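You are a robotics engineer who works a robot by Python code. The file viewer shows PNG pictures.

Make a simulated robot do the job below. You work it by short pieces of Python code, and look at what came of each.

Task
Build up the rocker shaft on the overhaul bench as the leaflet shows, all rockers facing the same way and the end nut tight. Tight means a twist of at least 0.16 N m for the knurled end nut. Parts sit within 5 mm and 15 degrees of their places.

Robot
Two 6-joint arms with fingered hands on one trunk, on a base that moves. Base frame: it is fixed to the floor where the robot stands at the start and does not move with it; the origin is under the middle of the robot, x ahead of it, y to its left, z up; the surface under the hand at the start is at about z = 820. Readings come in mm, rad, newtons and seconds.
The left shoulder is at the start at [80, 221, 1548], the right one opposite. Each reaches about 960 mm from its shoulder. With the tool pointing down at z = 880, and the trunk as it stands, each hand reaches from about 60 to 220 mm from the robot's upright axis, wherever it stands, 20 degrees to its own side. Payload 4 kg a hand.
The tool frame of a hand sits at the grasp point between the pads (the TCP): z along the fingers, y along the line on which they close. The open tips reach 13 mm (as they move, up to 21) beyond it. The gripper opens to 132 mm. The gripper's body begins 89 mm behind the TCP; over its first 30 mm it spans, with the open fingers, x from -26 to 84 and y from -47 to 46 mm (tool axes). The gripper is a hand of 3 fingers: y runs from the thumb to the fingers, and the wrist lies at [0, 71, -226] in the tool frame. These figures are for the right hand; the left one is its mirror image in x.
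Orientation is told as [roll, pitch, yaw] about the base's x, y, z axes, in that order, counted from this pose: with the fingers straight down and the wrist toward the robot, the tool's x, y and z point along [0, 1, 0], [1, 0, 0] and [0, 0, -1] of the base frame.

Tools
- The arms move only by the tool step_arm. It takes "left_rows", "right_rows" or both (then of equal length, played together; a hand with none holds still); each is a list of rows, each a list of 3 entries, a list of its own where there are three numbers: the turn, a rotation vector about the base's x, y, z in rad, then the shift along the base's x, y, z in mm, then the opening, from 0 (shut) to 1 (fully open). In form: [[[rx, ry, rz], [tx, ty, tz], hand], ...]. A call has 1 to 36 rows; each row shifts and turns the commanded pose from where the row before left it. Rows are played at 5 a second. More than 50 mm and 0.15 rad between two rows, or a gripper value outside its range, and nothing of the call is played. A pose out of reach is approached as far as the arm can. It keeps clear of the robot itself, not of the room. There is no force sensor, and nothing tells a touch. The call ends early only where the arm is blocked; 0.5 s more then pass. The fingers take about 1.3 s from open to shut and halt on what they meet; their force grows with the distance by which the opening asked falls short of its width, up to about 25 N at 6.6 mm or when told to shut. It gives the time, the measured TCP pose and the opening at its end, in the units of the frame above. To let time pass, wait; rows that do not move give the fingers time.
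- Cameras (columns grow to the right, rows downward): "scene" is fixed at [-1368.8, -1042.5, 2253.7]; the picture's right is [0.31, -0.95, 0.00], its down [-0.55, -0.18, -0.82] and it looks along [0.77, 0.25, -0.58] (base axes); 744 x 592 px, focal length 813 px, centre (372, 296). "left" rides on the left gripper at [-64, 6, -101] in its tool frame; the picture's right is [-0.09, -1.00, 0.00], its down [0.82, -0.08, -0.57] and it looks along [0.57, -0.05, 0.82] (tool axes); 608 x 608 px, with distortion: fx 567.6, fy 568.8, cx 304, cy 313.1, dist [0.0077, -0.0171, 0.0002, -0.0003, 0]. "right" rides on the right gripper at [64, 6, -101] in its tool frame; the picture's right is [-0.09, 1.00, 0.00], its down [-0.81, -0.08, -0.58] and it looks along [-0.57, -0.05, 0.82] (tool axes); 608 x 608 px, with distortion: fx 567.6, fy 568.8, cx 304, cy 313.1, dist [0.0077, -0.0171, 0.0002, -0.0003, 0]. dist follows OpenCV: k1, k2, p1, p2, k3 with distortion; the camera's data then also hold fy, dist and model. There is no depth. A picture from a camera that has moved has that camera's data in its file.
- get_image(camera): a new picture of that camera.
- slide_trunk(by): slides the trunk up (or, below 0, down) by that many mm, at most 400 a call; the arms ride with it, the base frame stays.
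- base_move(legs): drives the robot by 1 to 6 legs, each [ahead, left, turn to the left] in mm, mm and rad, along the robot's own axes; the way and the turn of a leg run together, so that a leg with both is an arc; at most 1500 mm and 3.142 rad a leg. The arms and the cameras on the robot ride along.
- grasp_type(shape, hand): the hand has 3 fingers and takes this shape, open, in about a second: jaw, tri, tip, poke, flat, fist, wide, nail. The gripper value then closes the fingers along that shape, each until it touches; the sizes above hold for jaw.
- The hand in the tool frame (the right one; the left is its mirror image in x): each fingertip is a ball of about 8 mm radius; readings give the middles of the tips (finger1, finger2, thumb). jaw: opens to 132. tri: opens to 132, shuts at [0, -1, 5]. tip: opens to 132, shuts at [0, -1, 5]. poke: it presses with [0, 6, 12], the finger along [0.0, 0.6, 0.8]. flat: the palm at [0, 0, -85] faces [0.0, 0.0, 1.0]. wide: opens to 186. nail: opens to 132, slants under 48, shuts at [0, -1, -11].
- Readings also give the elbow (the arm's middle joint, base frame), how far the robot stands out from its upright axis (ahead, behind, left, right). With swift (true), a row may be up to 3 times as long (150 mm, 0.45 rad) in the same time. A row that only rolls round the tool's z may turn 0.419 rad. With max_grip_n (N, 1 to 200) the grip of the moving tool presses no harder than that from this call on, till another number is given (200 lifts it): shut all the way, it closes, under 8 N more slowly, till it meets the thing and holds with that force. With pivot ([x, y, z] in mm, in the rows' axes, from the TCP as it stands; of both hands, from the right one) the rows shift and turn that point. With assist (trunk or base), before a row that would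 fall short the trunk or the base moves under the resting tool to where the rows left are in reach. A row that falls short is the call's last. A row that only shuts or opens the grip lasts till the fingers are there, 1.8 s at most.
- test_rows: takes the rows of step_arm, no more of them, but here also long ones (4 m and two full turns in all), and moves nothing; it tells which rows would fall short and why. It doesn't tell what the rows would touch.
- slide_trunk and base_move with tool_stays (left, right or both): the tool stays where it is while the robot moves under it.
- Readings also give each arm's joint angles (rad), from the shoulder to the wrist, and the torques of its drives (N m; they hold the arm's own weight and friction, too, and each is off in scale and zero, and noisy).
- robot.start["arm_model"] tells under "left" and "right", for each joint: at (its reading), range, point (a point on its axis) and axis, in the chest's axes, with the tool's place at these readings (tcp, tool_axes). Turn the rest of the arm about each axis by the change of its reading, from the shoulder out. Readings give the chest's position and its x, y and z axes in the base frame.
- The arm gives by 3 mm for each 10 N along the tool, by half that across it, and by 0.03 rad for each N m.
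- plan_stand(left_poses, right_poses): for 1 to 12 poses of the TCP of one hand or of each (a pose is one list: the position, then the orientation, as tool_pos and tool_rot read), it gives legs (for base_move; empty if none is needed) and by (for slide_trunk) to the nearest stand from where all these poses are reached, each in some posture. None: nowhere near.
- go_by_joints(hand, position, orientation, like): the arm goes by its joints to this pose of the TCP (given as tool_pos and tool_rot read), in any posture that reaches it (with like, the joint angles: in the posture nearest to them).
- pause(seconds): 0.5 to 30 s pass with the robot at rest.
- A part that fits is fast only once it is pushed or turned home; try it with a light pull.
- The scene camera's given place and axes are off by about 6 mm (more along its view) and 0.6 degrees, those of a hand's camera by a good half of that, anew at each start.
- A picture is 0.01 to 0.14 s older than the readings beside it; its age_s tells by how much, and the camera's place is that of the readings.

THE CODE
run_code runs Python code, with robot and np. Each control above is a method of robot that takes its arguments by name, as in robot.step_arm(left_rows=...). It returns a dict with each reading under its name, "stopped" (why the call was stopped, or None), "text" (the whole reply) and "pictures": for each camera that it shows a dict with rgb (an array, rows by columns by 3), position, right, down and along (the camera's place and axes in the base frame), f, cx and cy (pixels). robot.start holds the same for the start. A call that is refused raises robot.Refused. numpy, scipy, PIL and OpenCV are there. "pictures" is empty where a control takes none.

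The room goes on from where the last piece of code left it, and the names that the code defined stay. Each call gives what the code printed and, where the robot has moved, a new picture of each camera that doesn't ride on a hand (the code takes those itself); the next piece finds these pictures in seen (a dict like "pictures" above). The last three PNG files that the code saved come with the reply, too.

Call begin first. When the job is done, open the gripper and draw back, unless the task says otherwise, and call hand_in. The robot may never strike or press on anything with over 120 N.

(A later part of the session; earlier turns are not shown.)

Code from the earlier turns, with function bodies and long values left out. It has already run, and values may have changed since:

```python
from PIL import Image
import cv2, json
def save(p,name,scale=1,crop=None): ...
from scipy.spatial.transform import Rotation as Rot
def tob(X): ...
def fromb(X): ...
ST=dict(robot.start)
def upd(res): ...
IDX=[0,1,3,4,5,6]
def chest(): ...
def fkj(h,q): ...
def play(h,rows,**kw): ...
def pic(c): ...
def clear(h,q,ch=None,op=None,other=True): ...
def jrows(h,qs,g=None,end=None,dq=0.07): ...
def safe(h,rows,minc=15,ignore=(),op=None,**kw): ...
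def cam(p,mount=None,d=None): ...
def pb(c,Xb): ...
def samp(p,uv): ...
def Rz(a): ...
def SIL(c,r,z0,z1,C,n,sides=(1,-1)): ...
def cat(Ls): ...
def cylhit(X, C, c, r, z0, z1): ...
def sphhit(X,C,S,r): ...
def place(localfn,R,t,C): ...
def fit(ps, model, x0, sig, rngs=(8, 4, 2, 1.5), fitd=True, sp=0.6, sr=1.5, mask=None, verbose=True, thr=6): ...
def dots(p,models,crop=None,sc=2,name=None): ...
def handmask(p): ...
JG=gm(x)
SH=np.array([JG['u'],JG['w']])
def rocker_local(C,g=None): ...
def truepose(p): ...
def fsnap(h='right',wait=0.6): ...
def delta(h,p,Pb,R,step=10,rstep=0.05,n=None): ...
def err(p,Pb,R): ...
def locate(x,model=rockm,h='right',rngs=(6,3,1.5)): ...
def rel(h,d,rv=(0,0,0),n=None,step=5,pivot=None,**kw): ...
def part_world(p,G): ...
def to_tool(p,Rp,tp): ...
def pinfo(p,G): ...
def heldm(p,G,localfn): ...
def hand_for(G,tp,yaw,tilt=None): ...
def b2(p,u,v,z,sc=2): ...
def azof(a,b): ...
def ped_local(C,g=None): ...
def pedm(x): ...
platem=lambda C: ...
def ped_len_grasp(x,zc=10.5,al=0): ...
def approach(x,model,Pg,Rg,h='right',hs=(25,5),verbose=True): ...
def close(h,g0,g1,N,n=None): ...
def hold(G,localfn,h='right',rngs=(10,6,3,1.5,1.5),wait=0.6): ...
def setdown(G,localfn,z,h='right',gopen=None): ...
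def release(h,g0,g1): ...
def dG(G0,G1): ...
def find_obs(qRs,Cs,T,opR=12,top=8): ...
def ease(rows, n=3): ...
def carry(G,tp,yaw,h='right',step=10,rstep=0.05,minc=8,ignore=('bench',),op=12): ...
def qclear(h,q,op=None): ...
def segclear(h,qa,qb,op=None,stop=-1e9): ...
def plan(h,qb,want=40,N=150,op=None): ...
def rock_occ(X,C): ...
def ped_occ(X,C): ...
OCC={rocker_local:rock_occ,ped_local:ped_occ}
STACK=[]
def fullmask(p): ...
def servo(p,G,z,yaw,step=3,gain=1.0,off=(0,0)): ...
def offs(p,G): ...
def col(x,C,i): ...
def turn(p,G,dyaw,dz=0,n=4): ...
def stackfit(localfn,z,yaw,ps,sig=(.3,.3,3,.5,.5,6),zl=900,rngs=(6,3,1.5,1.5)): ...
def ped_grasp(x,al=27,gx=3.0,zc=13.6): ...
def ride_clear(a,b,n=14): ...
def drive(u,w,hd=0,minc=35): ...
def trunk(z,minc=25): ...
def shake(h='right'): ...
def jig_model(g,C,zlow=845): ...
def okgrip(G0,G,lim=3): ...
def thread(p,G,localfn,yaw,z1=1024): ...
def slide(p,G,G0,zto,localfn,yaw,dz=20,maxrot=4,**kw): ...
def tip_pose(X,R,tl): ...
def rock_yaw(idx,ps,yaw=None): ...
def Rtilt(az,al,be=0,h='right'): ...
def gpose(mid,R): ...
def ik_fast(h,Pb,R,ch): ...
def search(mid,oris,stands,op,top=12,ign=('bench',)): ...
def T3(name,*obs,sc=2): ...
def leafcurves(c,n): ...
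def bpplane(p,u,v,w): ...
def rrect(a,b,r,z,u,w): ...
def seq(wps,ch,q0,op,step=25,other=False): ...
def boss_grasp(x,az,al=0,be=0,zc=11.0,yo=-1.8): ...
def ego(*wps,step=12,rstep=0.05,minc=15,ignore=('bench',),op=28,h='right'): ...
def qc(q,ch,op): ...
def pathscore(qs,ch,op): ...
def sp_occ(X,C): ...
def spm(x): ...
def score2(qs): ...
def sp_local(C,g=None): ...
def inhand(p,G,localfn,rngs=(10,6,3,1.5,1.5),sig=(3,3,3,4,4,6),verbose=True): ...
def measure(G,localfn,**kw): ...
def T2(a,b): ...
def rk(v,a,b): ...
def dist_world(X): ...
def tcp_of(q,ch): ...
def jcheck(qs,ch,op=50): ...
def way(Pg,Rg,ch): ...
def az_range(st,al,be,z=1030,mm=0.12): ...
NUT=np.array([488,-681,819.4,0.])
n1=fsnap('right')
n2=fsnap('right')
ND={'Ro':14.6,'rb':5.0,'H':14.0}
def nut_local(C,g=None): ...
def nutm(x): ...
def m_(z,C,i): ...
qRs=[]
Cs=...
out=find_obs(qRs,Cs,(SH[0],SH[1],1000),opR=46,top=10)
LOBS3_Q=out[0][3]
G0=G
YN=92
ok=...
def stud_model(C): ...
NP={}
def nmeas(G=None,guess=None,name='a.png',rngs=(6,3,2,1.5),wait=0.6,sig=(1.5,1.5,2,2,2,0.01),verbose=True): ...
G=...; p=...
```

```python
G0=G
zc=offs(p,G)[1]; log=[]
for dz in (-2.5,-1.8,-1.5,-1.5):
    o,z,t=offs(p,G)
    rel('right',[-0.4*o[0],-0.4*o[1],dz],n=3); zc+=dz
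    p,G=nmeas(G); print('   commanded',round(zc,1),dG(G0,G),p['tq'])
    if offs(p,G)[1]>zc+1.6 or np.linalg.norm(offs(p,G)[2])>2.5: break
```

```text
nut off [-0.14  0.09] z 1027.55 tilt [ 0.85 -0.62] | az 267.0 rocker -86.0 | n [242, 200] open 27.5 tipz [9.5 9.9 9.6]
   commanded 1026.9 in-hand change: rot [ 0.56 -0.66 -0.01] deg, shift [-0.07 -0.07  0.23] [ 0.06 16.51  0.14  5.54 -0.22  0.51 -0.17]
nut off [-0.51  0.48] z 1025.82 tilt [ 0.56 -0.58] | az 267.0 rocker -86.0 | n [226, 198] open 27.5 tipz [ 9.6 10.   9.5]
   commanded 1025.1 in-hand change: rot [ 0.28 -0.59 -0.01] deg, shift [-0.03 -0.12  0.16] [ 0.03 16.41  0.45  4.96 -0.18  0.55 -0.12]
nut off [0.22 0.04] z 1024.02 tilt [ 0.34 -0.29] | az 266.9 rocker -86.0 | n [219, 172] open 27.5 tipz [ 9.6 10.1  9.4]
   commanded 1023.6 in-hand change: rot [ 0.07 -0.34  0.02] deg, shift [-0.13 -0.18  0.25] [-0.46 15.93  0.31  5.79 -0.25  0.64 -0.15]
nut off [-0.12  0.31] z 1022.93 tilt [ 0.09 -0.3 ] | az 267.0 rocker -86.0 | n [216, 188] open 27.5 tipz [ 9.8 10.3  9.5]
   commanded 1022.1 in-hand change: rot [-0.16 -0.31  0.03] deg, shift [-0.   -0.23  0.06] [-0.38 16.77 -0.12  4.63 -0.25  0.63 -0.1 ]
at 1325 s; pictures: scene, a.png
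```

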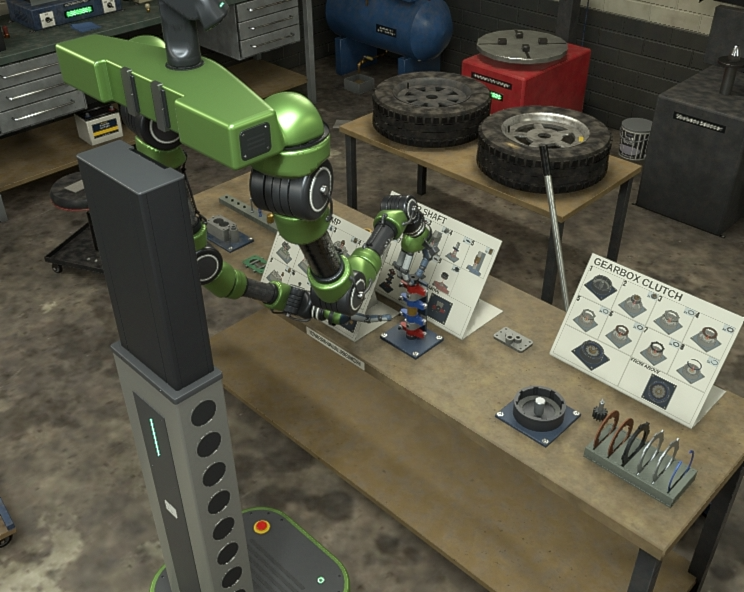

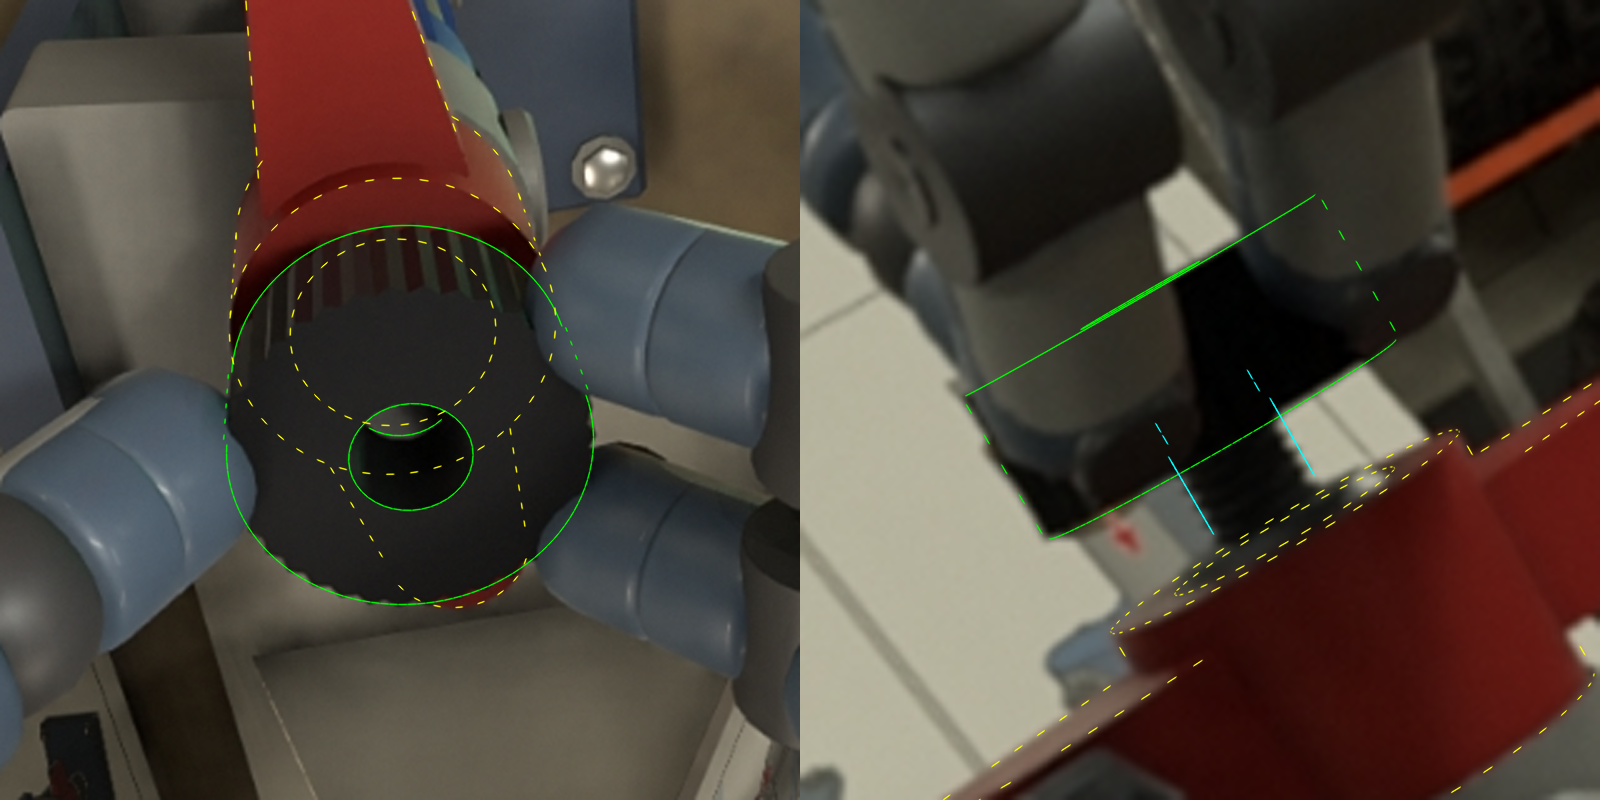

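```python
for dz in (-1.3,-1.3,-1.3,-1.3):
    o,z,t=offs(p,G)
    rel('right',[-0.3*o[0],-0.3*o[1],dz],n=3); zc+=dz
    p,G=nmeas(G); print('   commanded',round(zc,1),dG(G0,G),p['tq'])
    if offs(p,G)[1]>zc+1.9 or np.linalg.norm(offs(p,G)[2])>2.5: break
```

```text
nut off [0.05 0.28] z 1021.94 tilt [ 0.36 -0.45] | az 267.0 rocker -86.0 | n [216, 183] open 27.5 tipz [ 9.7 10.1  9.5]
   commanded 1020.8 in-hand change: rot [ 0.11 -0.46  0.04] deg, shift [-0.01 -0.17  0.12] [-0.4  15.42  0.15  5.38 -0.24  0.6  -0.18]
nut off [-0.06 -0.  ] z 1020.16 tilt [ 0.19 -0.2 ] | az 267.0 rocker -85.9 | n [218, 173] open 27.5 tipz [ 9.9 10.5  9.7]
   commanded 1019.5 in-hand change: rot [-0.02 -0.19 -0.02] deg, shift [-0.09 -0.18 -0.11] [-0.76 16.55  0.08  5.85 -0.02  0.6  -0.01]
nut off [-0.06  0.03] z 1020.16 tilt [ 0.23 -0.19] | az 267.0 rocker -86.0 | n [218, 169] open 27.2 tipz [ 9.8  9.9 10. ]
   commanded 1018.2 in-hand change: rot [ 0.01 -0.2  -0.02] deg, shift [0.02 0.11 0.04] [ 0.23 16.32  0.    5.73 -0.48  0.62 -0.08]
at 1329 s; pictures: scene, a.png
```

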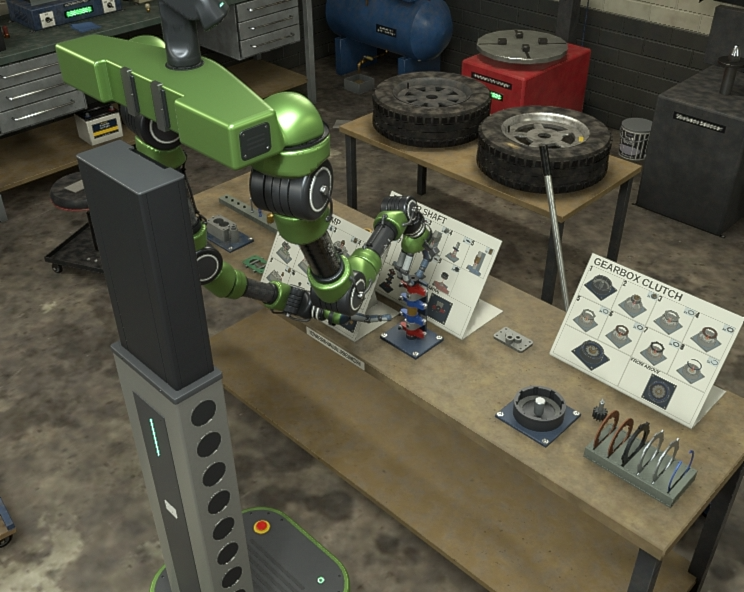

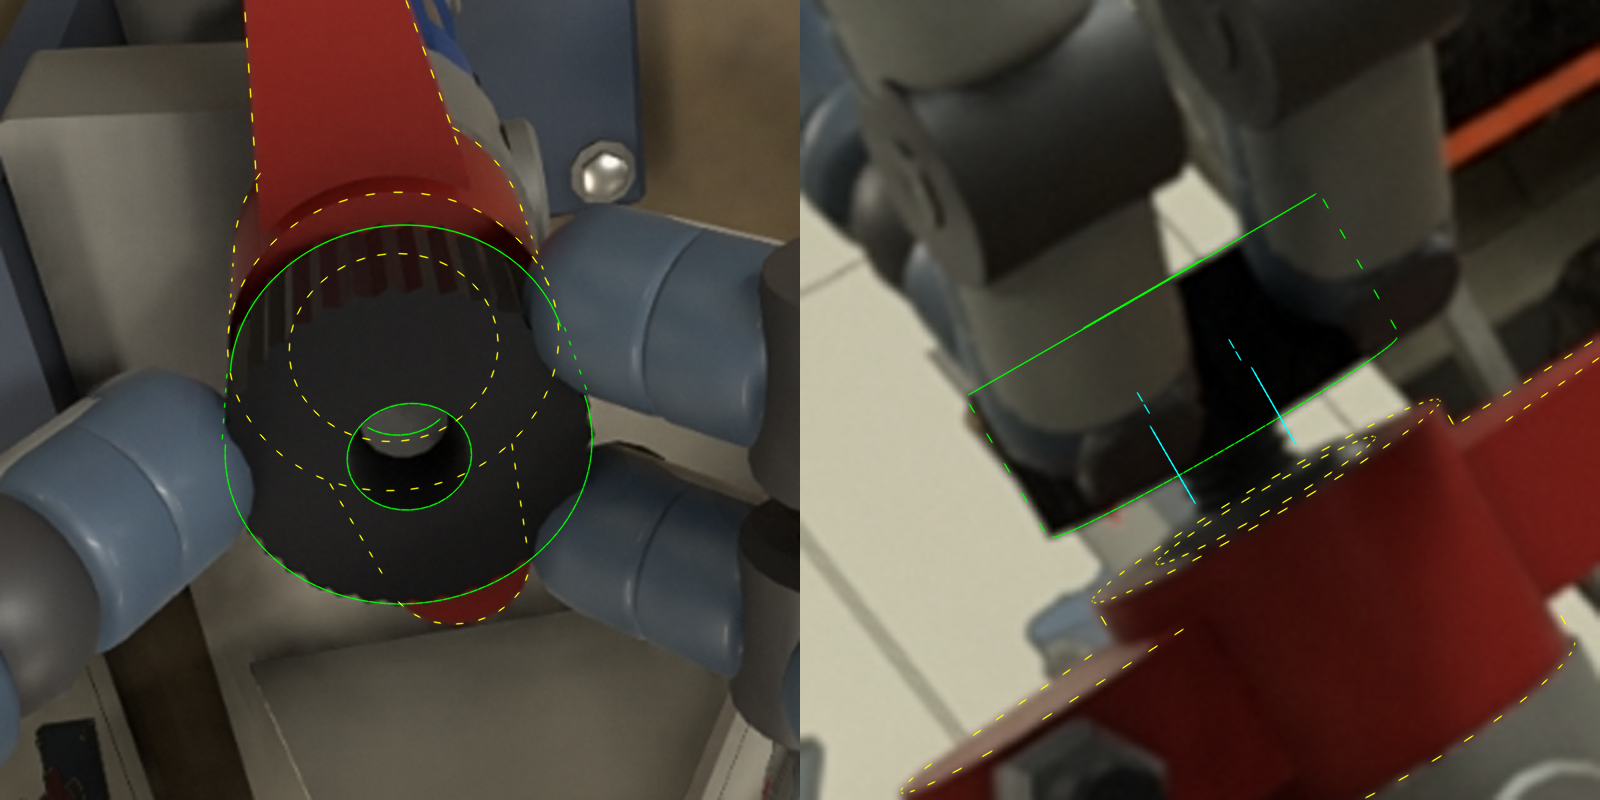

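```python
G0=G
for k in range(3):
    turn(p,G,-29.5,dz=-0.12,n=7)
    p,G=nmeas(G,rngs=(4,2,1.5)); print('   ',dG(G0,G),p['tq'],p['q'])
    if np.linalg.norm(offs(p,G)[2])>2.5 or np.linalg.norm(offs(p,G)[0])>1: break
print({k:round(v,1) for k,v in clear('right',np.array(ST['right_joint angles'])).items() if v<50})
```

```text
nut off [0.07 0.27] z 1019.98 tilt [ 0.23 -0.29] | az 237.6 rocker -85.9 | n [172, 166] open 27.8 tipz [9.8 9.8 9.9]
    in-hand change: rot [-0.07 -0.35  0.01] deg, shift [0.22 0.04 0.1 ] [-0.58 15.26  0.5   4.82  0.    0.12 -0.16] [-0.4   0.41  0.    1.31 -0.53 -1.35 -2.15]
nut off [0.06 0.09] z 1019.97 tilt [-0.08 -0.24] | az 207.9 rocker -85.8 | n [189, 176] open 27.8 tipz [9.7 9.7 9.7]
    in-hand change: rot [-0.2 -0.3  0. ] deg, shift [ 0.12 -0.05  0.21] [-1.04 17.18 -0.04  4.24  0.02 -0.02 -0.11] [-0.42  0.49  0.    1.19 -0.64 -1.61 -1.68]
nut off [0.16 0.1 ] z 1019.73 tilt [ 0.14 -0.13] | az 178.8 rocker -85.9 | n [164, 194] open 27.8 tipz [9.7 9.8 9.9]
    in-hand change: rot [ 0.07 -0.03  0.01] deg, shift [0.07 0.01 0.09] [-1.32 19.22  0.8   5.34  0.02 -0.08 -0.15] [-0.41  0.58  0.    1.02 -0.61 -1.85 -1.23]
{'gp': 35.5, 'shaft': 9.5, 'post': 33.8, 'stack': 4.1}
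at 1336 s; pictures: scene, a.png
```

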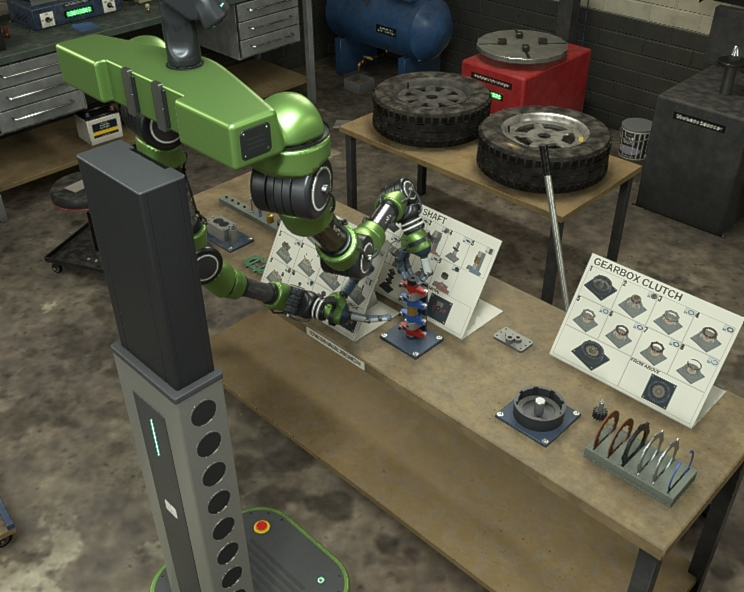

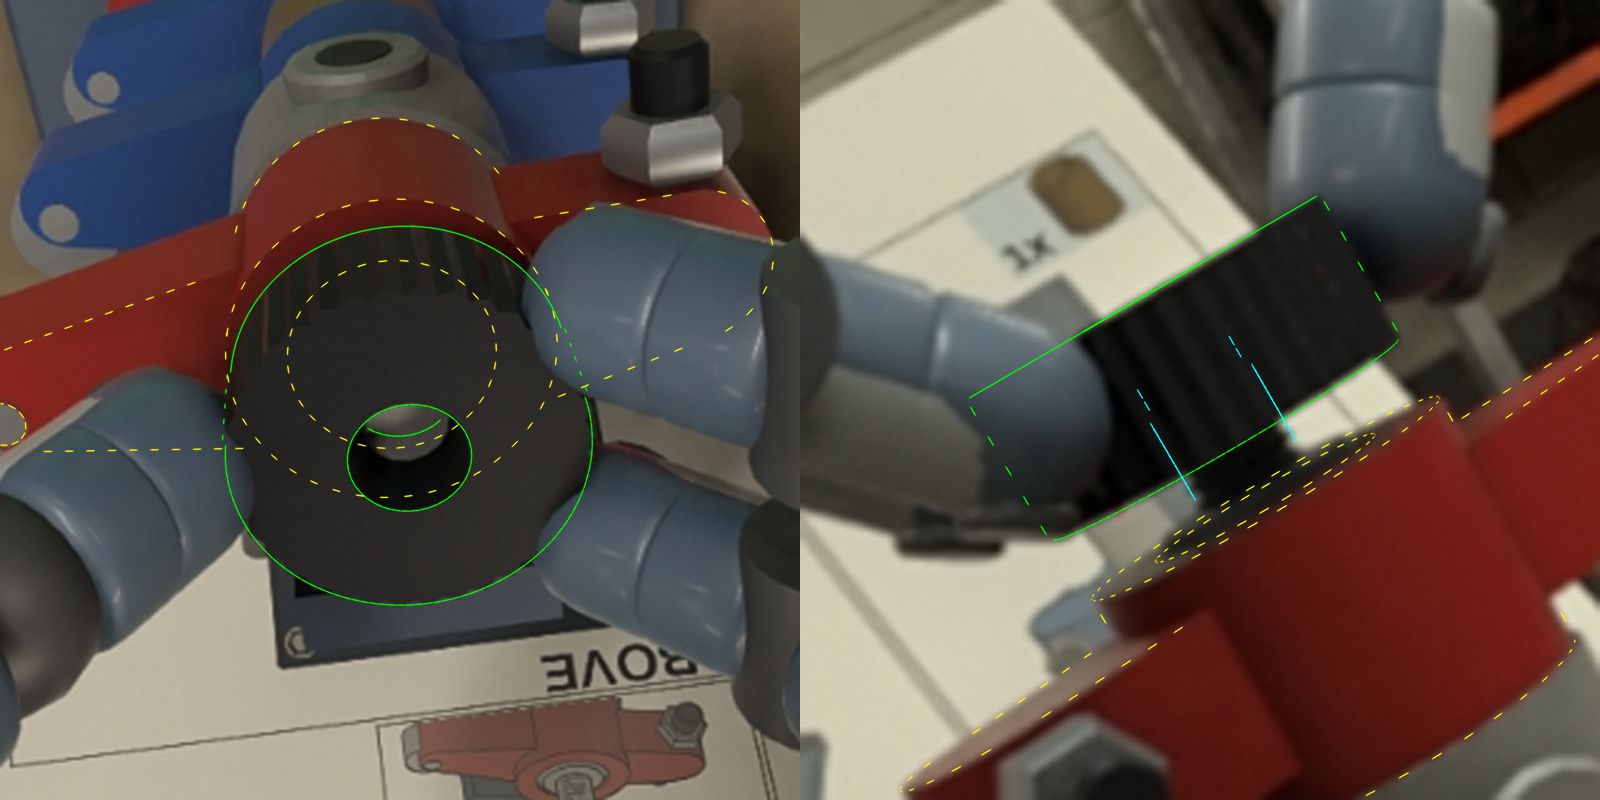

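```python
def knurl(p,N=36,verbose=False):
    Rp,tp=p['nut']; c=cam(p); C=tob(c['position']); a=np.radians(np.arange(0,360,0.5)); d=np.stack([np.cos(a),np.sin(a),0*a],1)
    far=(d[:,:2]@(C[:2]-tp[:2]))<ND['Ro']
    X=tp+d*ND['Ro']+np.where(far,ND['H'],0)[:,None]*np.array([0,0,1.]); Xi=X-1.5*d; Xo=X+1.5*d
    S,r=handmask(p); ok=~sphhit(Xo,C,S,r+0.5)&(abs(d[:,:2]@((C-tp)[:2]/np.linalg.norm((C-tp)[:2])))>0.45)
    from scipy.ndimage import gaussian_filter1d as gf
    I=lambda Y:samp(p,pb(c,Y)[:,None])[:,0]**2
    Im,Ii,Io=I(X),I(Xi),I(Xo); con=gf(Io-Ii,10,axis=0,mode='wrap'); v=((Im-gf(Im,12,axis=0,mode='wrap'))*con).sum(1)/((con**2).sum(1)+200)
    z=-(v*np.exp(1j*N*a))[ok].sum()/max(ok.sum(),1)
    return (np.degrees(np.angle(z))/N)%(360/N),abs(z)
for v in (n1,n2):
    v['nut']=(np.eye(3),NUT[:3]); print([(N,round(knurl(v,N)[1],3)) for N in (30,32,34,35,36,37,38,40)],knurl(v))
def hand_nut(z,az):
    R=Rtilt(az,0,-2.8); return np.array([SH[0],SH[1],z])-tob(R@[0.1,1.0,12.6]),R
def regrip(p,z,az=267,N=14,name=None):
    release('right',0.19,0.32)
    Pt,Rt=truepose(p); turn(p,None,az-p['az'],dz=0,n=max(2,int(abs(az-p['az'])/7.5)+1))
    p,_=nmeas(guess=z,rngs=(4,2,1.5),sig=(.2,.2,1,.3,.3,.01),name=name,verbose=False); z=p['nut'][1][2]; k0=knurl(p)
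    for k in range(2):
        Pb,R=hand_nut(z,az); e=err(p,Pb,R)
        if np.linalg.norm(e[0])<0.9 and np.linalg.norm(e[1])<1.2: break
        play('right',delta('right',p,Pb,R,n=2)); p,_=nmeas(guess=z,rngs=(4,2,1.5),sig=(.2,.2,1,.3,.3,.01),name=name,verbose=False)
    print('free nut z %.2f knurl %.2f (%.2f) hand err %s'%(z,*k0,err(p,Pb,R)[0]))
    close('right',0.32,0.16,N)
    return z
def stroke(z,daz=-88,n=16,name=None):
    p,G=nmeas(guess=z,rngs=(4,2,1.5),sig=(.3,.3,.7,.5,.5,.01),name=None); k0=knurl(p)
    turn(p,G,daz,dz=daz/360*1.5,n=n)
    p,G=nmeas(guess=z+daz/360*1.5,rngs=(4,2,1.5),sig=(.3,.3,.7,.5,.5,.01),name=name); k1=knurl(p)
    print('    knurl %.2f (%.2f) -> %.2f (%.2f)'%(*k0,*k1),p['tq'])
    return p,G,p['nut'][1][2]
z=offs(p,G)[1]; print(knurl(p))
for k in range(2):
    z=regrip(p,z,name='b.png'); p,G,z=stroke(z,name='a.png')
```

```text
[(30, np.float64(0.008)), (32, np.float64(0.033)), (34, np.float64(0.043)), (35, np.float64(0.019)), (36, np.float64(0.125)), (37, np.float64(0.017)), (38, np.float64(0.049)), (40, np.float64(0.024))] (np.float64(5.226707296500398), np.float64(0.12515811079322484))
[(30, np.float64(0.006)), (32, np.float64(0.036)), (34, np.float64(0.057)), (35, np.float64(0.015)), (36, np.float64(0.153)), (37, np.float64(0.013)), (38, np.float64(0.06)), (40, np.float64(0.029))] (np.float64(5.363294003029833), np.float64(0.15289449031793828))
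(np.float64(0.8945115292823448), np.float64(0.06057183204755558))
free nut z 1019.84 knurl 0.75 (0.09) hand err [-0.7   0.37 -0.38]
nut off [-0.06 -0.07] z 1019.83 tilt [0.2  0.08] | az 267.0 rocker -85.9 | n [215, 152] open 29.3 tipz [ 9.3 10.3  7.7]
nut off [0.04 0.03] z 1019.39 tilt [ 0.11 -0.15] | az 178.6 rocker -85.9 | n [162, 186] open 29.1 tipz [10.   9.7  8.3]
    knurl 0.80 (0.09) -> 2.76 (0.08) [-1.06 19.18  0.92  5.59 -0.12 -0.66 -0.41]
free nut z 1019.46 knurl 2.59 (0.08) hand err [ 0.32 -0.11  0.41]
nut off [-0.1  -0.03] z 1019.45 tilt [0.23 0.06] | az 267.3 rocker -85.9 | n [211, 154] open 26.6 tipz [7.4 7.7 7.6]
nut off [0.11 0.04] z 1019.01 tilt [ 0.18 -0.22] | az 179.3 rocker -85.9 | n [168, 188] open 26.1 tipz [7.7 8.  7.3]
    knurl 2.41 (0.09) -> 5.11 (0.10) [-0.81 18.75 -0.24  4.87 -0.54 -0.94 -0.4 ]
at 1363 s; pictures: scene, b.png, a.png
```

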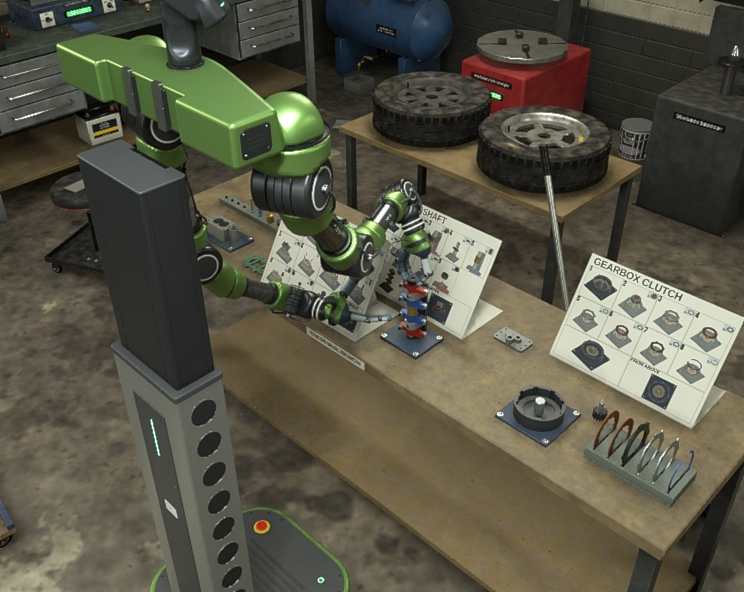

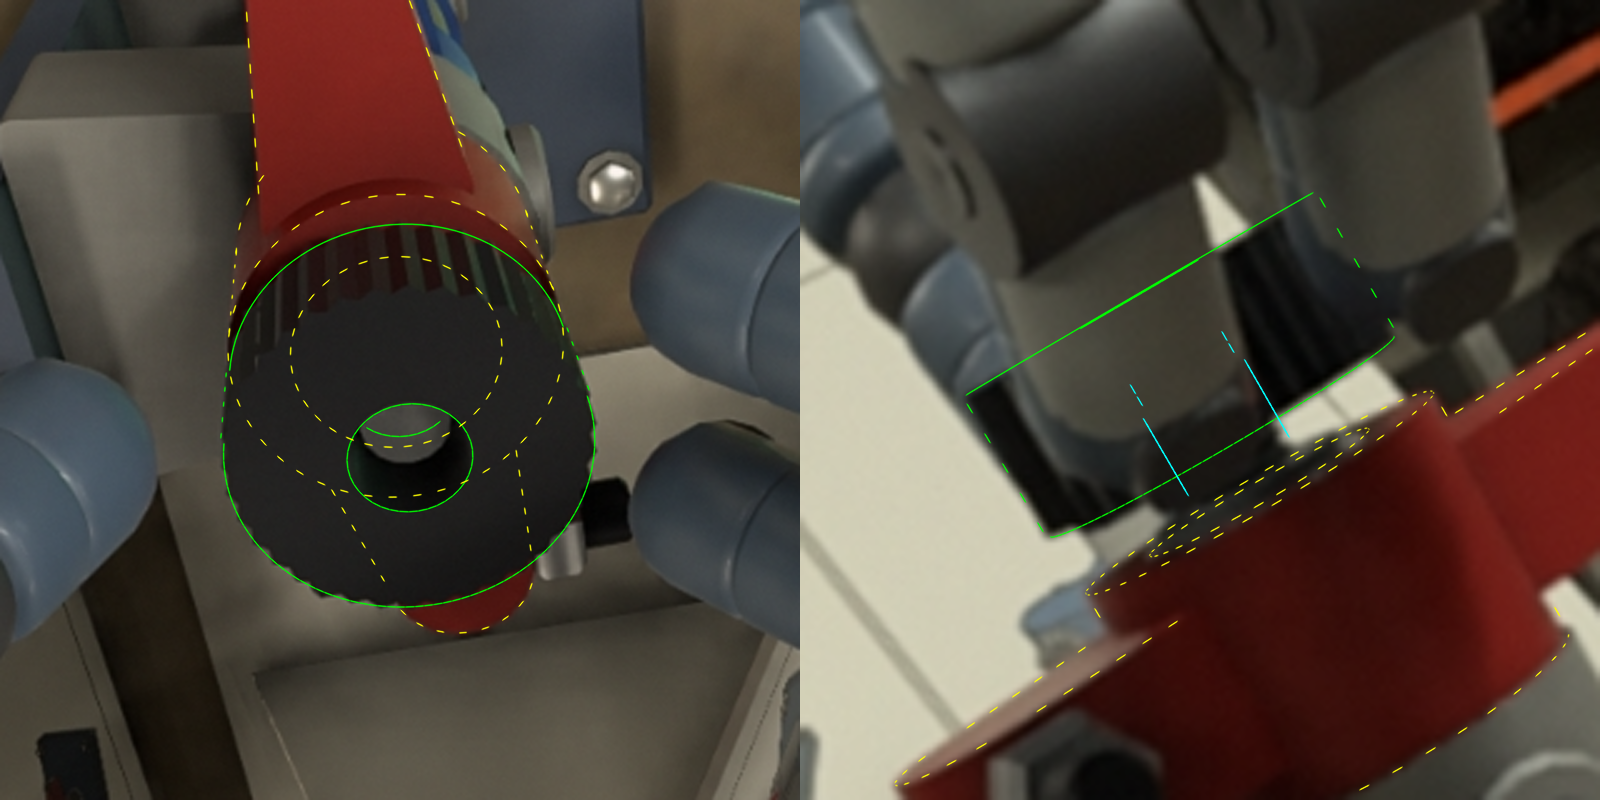

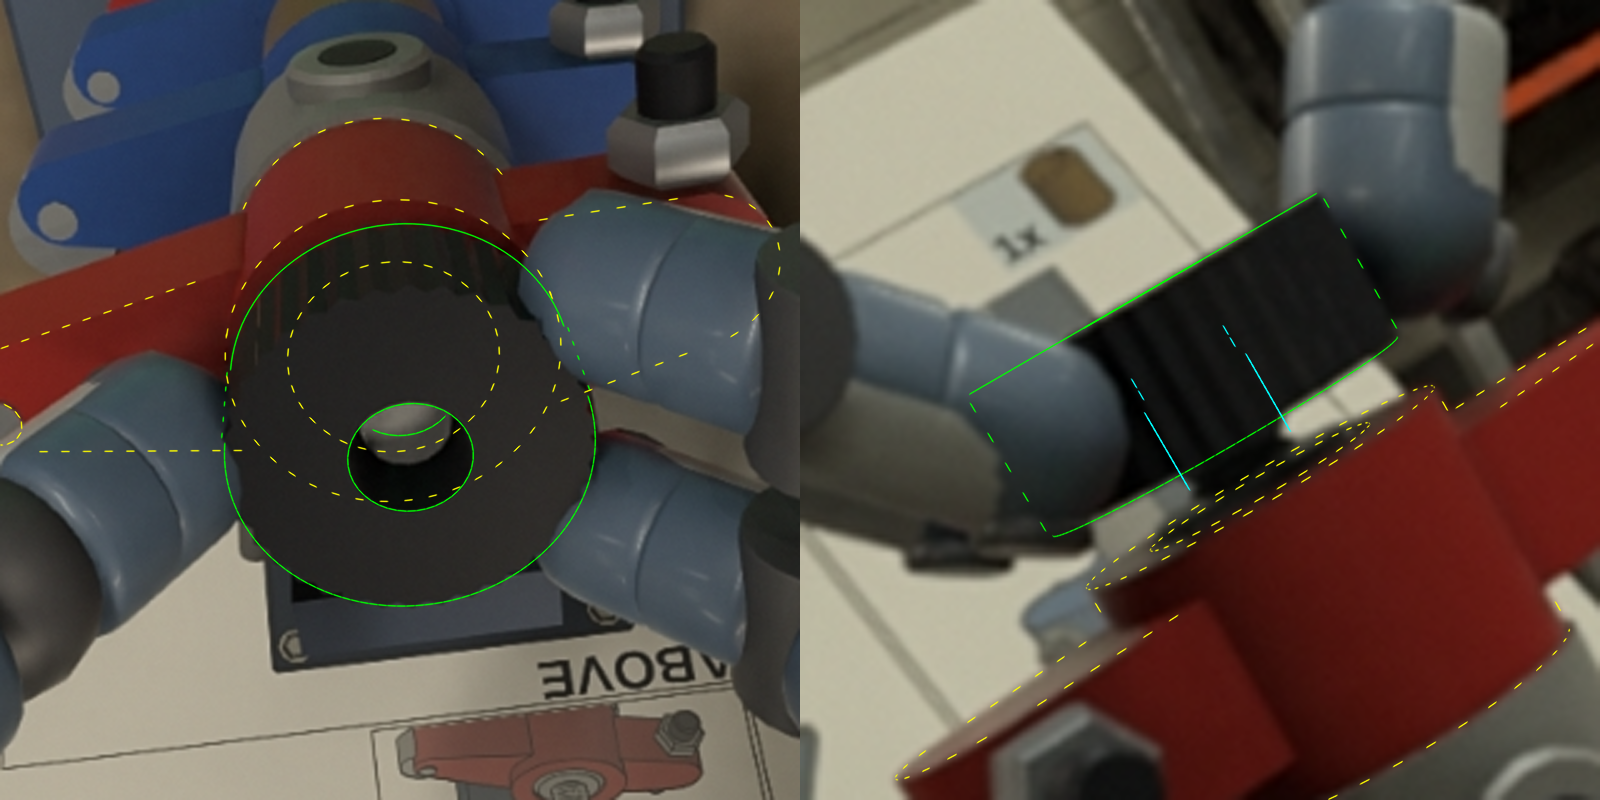

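```python
for k in range(7):
    z0=z; z=regrip(p,z); p,G,z=stroke(z,name='a.png')
    if z>z0-0.15 or abs(p['ryaw']+85.9)>2 or z<1016.6: break
```

```text
free nut z 1019.12 knurl 5.52 (0.08) hand err [ 0.54 -0.26  0.34]
nut off [-0.05  0.03] z 1019.13 tilt [-0.01 -0.04] | az 267.1 rocker -85.9 | n [219, 148] open 28.4 tipz [9.1 9.4 8.3]
nut off [ 0.07 -0.01] z 1018.61 tilt [ 0.18 -0.02] | az 179.0 rocker -85.8 | n [166, 178] open 27.6 tipz [8.2 9.5 8.5]
    knurl 5.12 (0.08) -> 8.82 (0.09) [-0.81 19.61 -0.25  5.15 -0.1   0.13 -0.07]
free nut z 1018.75 knurl 8.52 (0.07) hand err [ 0.05 -0.34  0.48]
nut off [-0.05  0.01] z 1018.80 tilt [0.06 0.07] | az 267.1 rocker -86.0 | n [221, 135] open 27.5 tipz [8.  9.1 7.5]
nut off [0.01 0.11] z 1018.25 tilt [ 0.31 -0.14] | az 179.4 rocker -85.9 | n [169, 189] open 27.1 tipz [8.7 8.1 8.3]
    knurl 9.02 (0.07) -> 2.58 (0.10) [-1.39 20.73 -0.09  6.02 -0.29  0.06  0.03]
free nut z 1018.40 knurl 3.13 (0.06) hand err [-0.44 -0.44  0.6 ]
nut off [-0.04 -0.07] z 1018.40 tilt [ 0.21 -0.05] | az 266.9 rocker -85.9 | n [215, 136] open 26.6 tipz [7.8 8.1 8.6]
nut off [0.04 0.03] z 1017.95 tilt [ 0.29 -0.19] | az 179.0 rocker -85.9 | n [165, 181] open 26.6 tipz [8.4 8.7 9. ]
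    knurl 2.55 (0.06) -> 5.39 (0.09) [-1.22 18.98  0.77  6.34 -0.31 -0.09 -0.05]
free nut z 1018.06 knurl 6.01 (0.08) hand err [ 0.55 -0.36  0.1 ]
nut off [-0.09  0.03] z 1018.08 tilt [0.   0.02] | az 266.6 rocker -86.0 | n [224, 146] open 27.5 tipz [8.7 9.1 7.9]
nut off [0.08 0.07] z 1017.55 tilt [ 0.35 -0.2 ] | az 178.9 rocker -85.9 | n [173, 182] open 27.6 tipz [9.5 8.9 8.3]
    knurl 5.84 (0.07) -> 8.32 (0.07) [-1.07 19.3  -0.28  4.9  -0.1   0.07 -0.1 ]
free nut z 1017.70 knurl 8.60 (0.07) hand err [-0.16  0.03 -0.24]
nut off [-0.08  0.01] z 1017.66 tilt [0.33 0.06] | az 266.7 rocker -86.0 | n [200, 139] open 27.1 tipz [8.5 8.9 9.2]
nut off [0.02 0.07] z 1017.23 tilt [ 0.4  -0.27] | az 179.1 rocker -85.8 | n [169, 180] open 26.6 tipz [8.7 9.9 9.9]
    knurl 8.81 (0.07) -> 2.15 (0.07) [-1.53 18.63  0.79  5.2  -0.18  0.15  0.04]
free nut z 1017.34 knurl 1.80 (0.05) hand err [-0.18 -0.45 -0.19]
nut off [-0.01 -0.03] z 1017.38 tilt [-0.11  0.11] | az 266.9 rocker -86.0 | n [217, 151] open 29.1 tipz [10.1  9.2  8.8]
nut off [0.12 0.03] z 1016.81 tilt [ 0.32 -0.19] | az 178.8 rocker -85.9 | n [167, 187] open 27.4 tipz [8.  9.4 8.6]
    knurl 1.70 (0.06) -> 5.55 (0.09) [-0.19 17.39  0.49  4.18 -0.21 -0.68 -0.3 ]
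free nut z 1016.91 knurl 6.23 (0.07) hand err [0.07 0.15 0.45]
nut off [-0.03 -0.07] z 1017.00 tilt [0.06 0.18] | az 267.2 rocker -86.0 | n [214, 149] open 27.8 tipz [6.2 8.6 7.1]
nut off [0.16 0.02] z 1016.44 tilt [ 0.54 -0.3 ] | az 179.3 rocker -85.8 | n [170, 173] open 27.7 tipz [6.1 8.7 7.5]
    knurl 6.30 (0.06) -> 8.46 (0.06) [-1.53 19.46 -0.36  4.37 -0.04 -0.09 -0.13]
at 1460 s; pictures: scene, a.png
```

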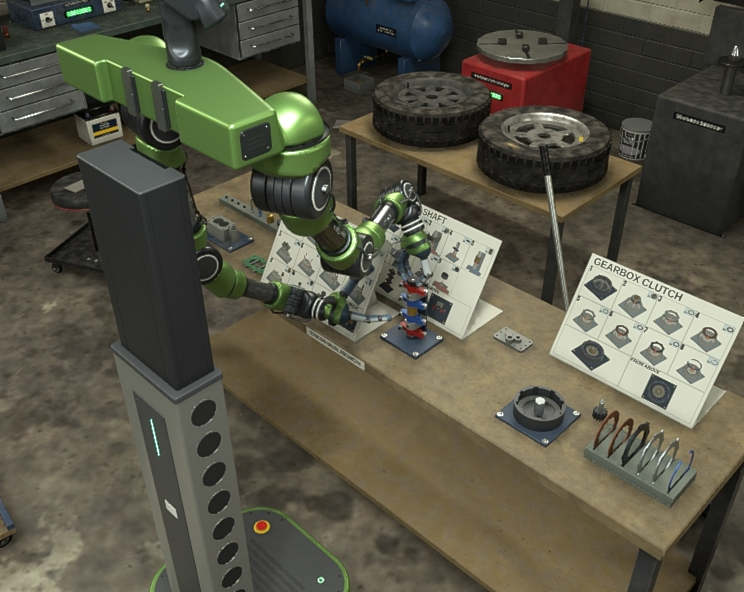

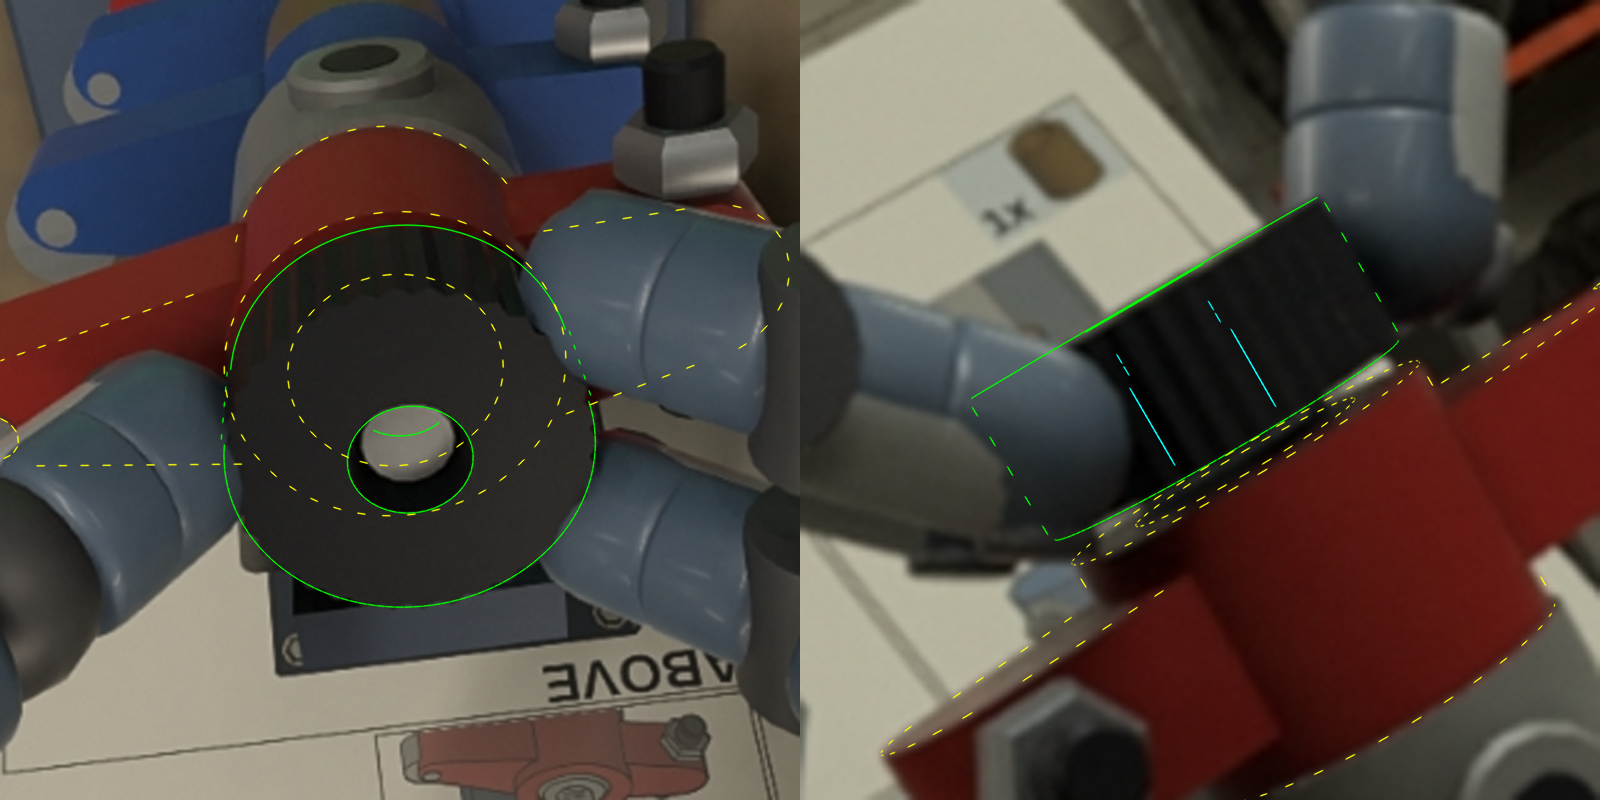

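```python
def tq_avg(n=25):
    T=[]
    for i in range(n):
        upd(robot.pause(seconds=0.5)) if i==0 else upd(robot.get_image(camera='left'))
        T.append(np.array(ST['right_joint torques']))
    T=np.array(T); return T.mean(0),T.std(0)
def screw_vec():
    q=np.array(ST['right_joint angles']); cp,cR=chest(); P,R,pts,axs=fkj('right',q); pc=cR.T@(fromb([SH[0],SH[1],1024])-cp)
    J=np.array([np.r_[np.cross(axs[i],(pc-pts[i])/1000),axs[i]] for i in IDX]).T
    return J
def wrench(t):  # what the hand puts on the nut, from drive torques (bench axes), gravity not removed
    w=np.linalg.solve(screw_vec().T,t[IDX]); cR=chest()[1]; return np.r_[tob(cR@w[:3]),tob(cR@w[3:])]
LOG=[]
def nstep(p,z,daz,n=3,name=None,navg=16,tag=''):
    k0=knurl(p)[0]; a0=p['az']
    turn(p,None,daz,dz=daz/360*1.5,n=n)
    p,G=nmeas(guess=z,rngs=(4,2,1.5),sig=(.3,.3,.5,.5,.5,.01),name=name,verbose=False); k1=knurl(p)
    d=p['az']-a0; slip=((k1[0]-k0-d)+2.5)%10-2.5
    t,sd=tq_avg(navg); w=wrench(t); z=p['nut'][1][2]
    LOG.append((tag,p['az'],z,k1[0],slip,w,t))
    print('az %.1f z %.2f knurl %.2f (%.2f) slip %.1f rocker %.1f | Mz %.3f F %s | tips %s'%(p['az'],z,*k1,slip,p['ryaw'],w[5],np.round(w[:3],1),np.round(p['tips'][:,0],1)))
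    return p,z,slip
t,sd=tq_avg(16); print(t,sd); print(np.linalg.inv(screw_vec().T)[5])
z=regrip(p,z)
p,G=nmeas(guess=z,rngs=(4,2,1.5),sig=(.3,.3,.7,.5,.5,.01),name=None)
for k in range(6):
    p,z,s=nstep(p,z,-14.7,tag='free1',name='a.png')
    if s>2.5: break
```

```text
[-1.93 18.92 -0.28  4.88  0.01 -0.03 -0.29] [0. 0. 0. 0. 0. 0. 0.]
[-0.03 -0.21  0.35 -0.22  0.43 -0.91]
free nut z 1016.64 knurl 8.84 (0.07) hand err [0.47 0.11 0.07]
nut off [-0.07 -0.14] z 1016.67 tilt [0.25 0.29] | az 267.1 rocker -85.9 | n [212, 152] open 27.5 tipz [8.2 8.7 8.4]
az 252.3 z 1016.49 knurl 4.57 (0.06) slip 0.3 rocker -85.9 | Mz -0.759 F [20.5 11.5 16.4] | tips [ 12.6 -11.9  -0.4]
az 237.6 z 1016.44 knurl 9.91 (0.09) slip 0.1 rocker -85.9 | Mz -1.229 F [24.2 11.4 14.7] | tips [ 12.6 -11.9  -0.4]
az 222.9 z 1016.41 knurl 4.91 (0.13) slip -0.4 rocker -85.8 | Mz -1.450 F [23.6 13.  15. ] | tips [ 12.6 -11.9  -0.4]
az 208.2 z 1016.35 knurl 0.14 (0.09) slip -0.1 rocker -85.8 | Mz -1.796 F [29.1 14.4 12.8] | tips [ 11.6 -12.2  -0.4]
az 193.6 z 1016.20 knurl 5.04 (0.03) slip -0.5 rocker -85.8 | Mz -2.023 F [32.5 17.3 11.8] | tips [ 12.3 -12.2  -0.4]
az 178.9 z 1016.03 knurl 0.67 (0.05) slip 0.3 rocker -85.8 | Mz -2.026 F [35.8 17.6 10.3] | tips [ 12.3 -12.2  -0.4]
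at 1481 s; pictures: scene, a.png
```

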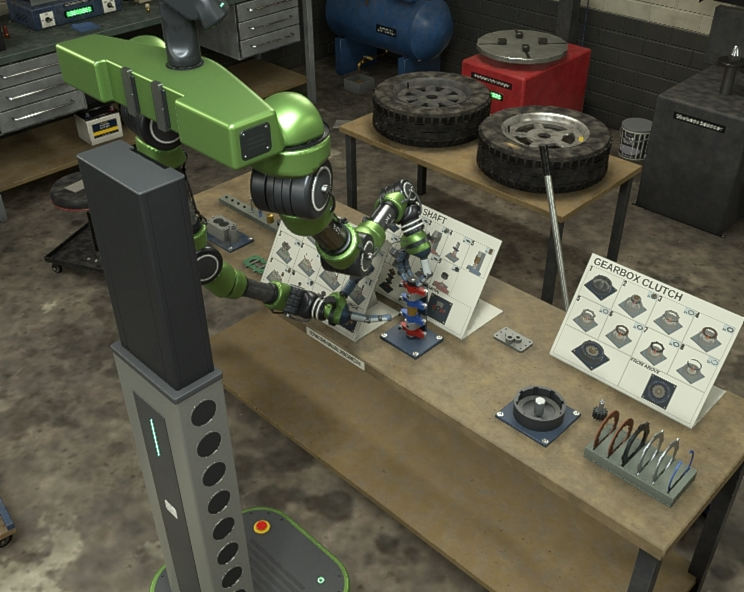

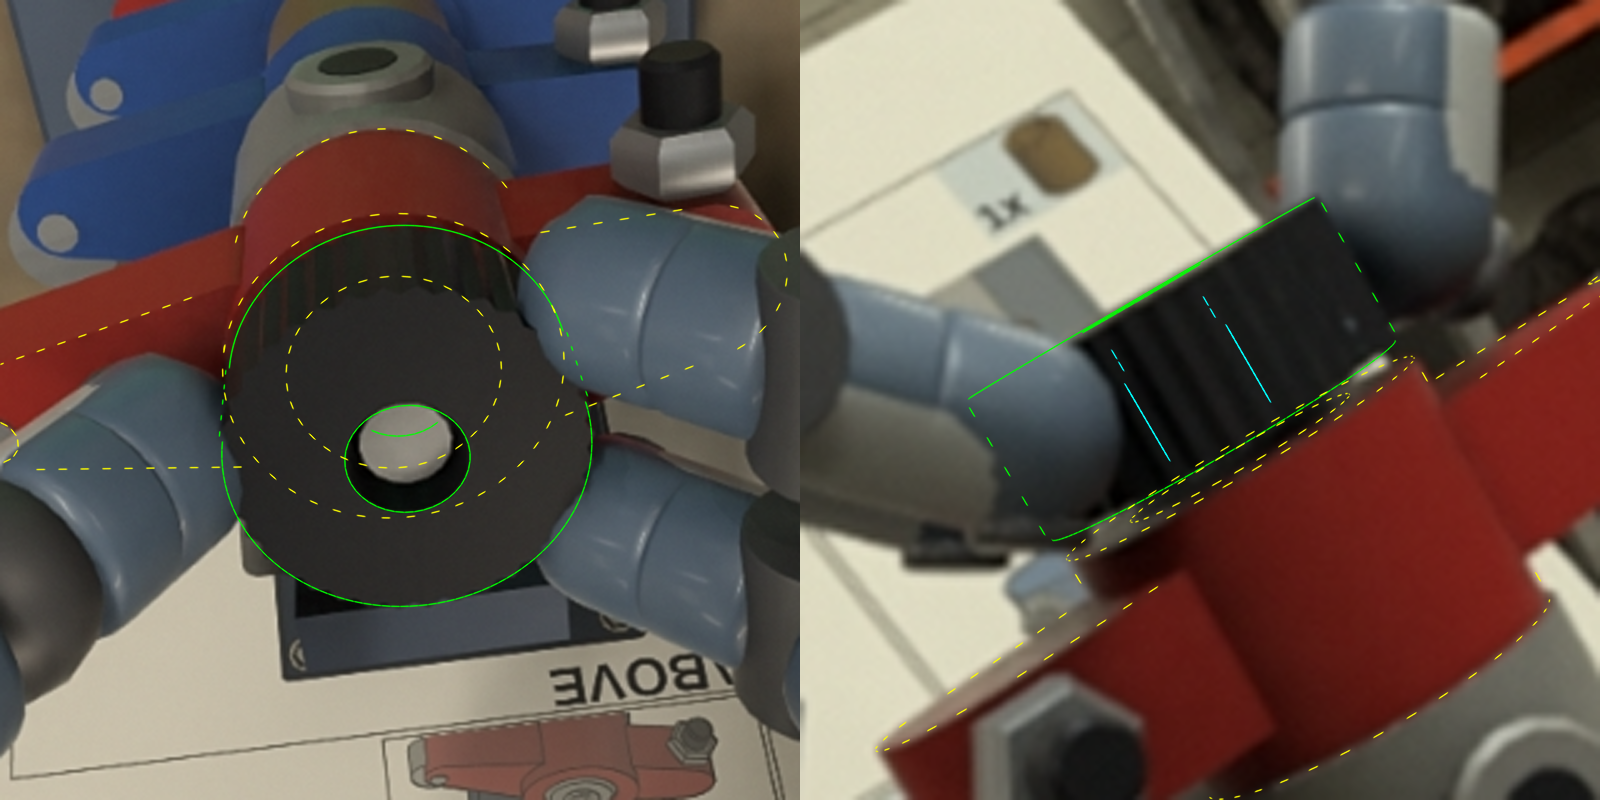

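```python
def tq_avg(n=8):
    T=[]
    for i in range(n):
        upd(robot.pause(seconds=0.5)); T.append(np.array(ST['right_joint torques']))
    T=np.array(T); return T.mean(0),T.std(0)
print(tq_avg(6))
z=regrip(p,z)
p,G=nmeas(guess=z,rngs=(4,2,1.5),sig=(.3,.3,.7,.5,.5,.01),name=None)
for k in range(6):
    p,z,s=nstep(p,z,-14.7,tag='free2',name='a.png',navg=6)
    if s>2.5: break
```

```text
(array([-1.1 , 19.54,  0.3 ,  5.02, -0.12,  0.04, -0.07]), array([0.38, 0.3 , 0.44, 0.32, 0.05, 0.06, 0.05]))
free nut z 1016.23 knurl 1.10 (0.05) hand err [ 0.04  0.06 -0.22]
nut off [-0.07 -0.07] z 1016.31 tilt [0.16 0.04] | az 266.9 rocker -85.9 | n [216, 141] open 27.5 tipz [8.7 7.9 8.8]
az 252.2 z 1016.03 knurl 6.85 (0.06) slip 0.5 rocker -85.9 | Mz -0.951 F [18.4  9.1 16.1] | tips [ 12.1 -12.4  -0.1]
az 237.5 z 1015.88 knurl 1.95 (0.10) slip -0.2 rocker -85.8 | Mz -1.312 F [22.3 12.2 15. ] | tips [ 12.1 -12.4  -0.1]
az 222.9 z 1016.02 knurl 7.19 (0.10) slip -0.1 rocker -85.8 | Mz -1.447 F [22.4 12.3 15.5] | tips [ 12.1 -12.4  -0.1]
az 208.0 z 1015.87 knurl 2.44 (0.14) slip 0.1 rocker -85.8 | Mz -1.755 F [25.  13.1 13.9] | tips [ 12.1 -12.4  -0.1]
az 193.4 z 1015.74 knurl 9.01 (0.03) slip 1.3 rocker -85.8 | Mz -1.910 F [30.7 16.4 12.7] | tips [ 12.1 -12.4  -0.1]
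az 178.8 z 1015.00 knurl 3.18 (0.04) slip -1.2 rocker -85.9 | Mz -2.085 F [34.8 19.8 10.3] | tips [ 12.1 -12.4  -0.1]
at 1521 s; pictures: scene, a.png
```

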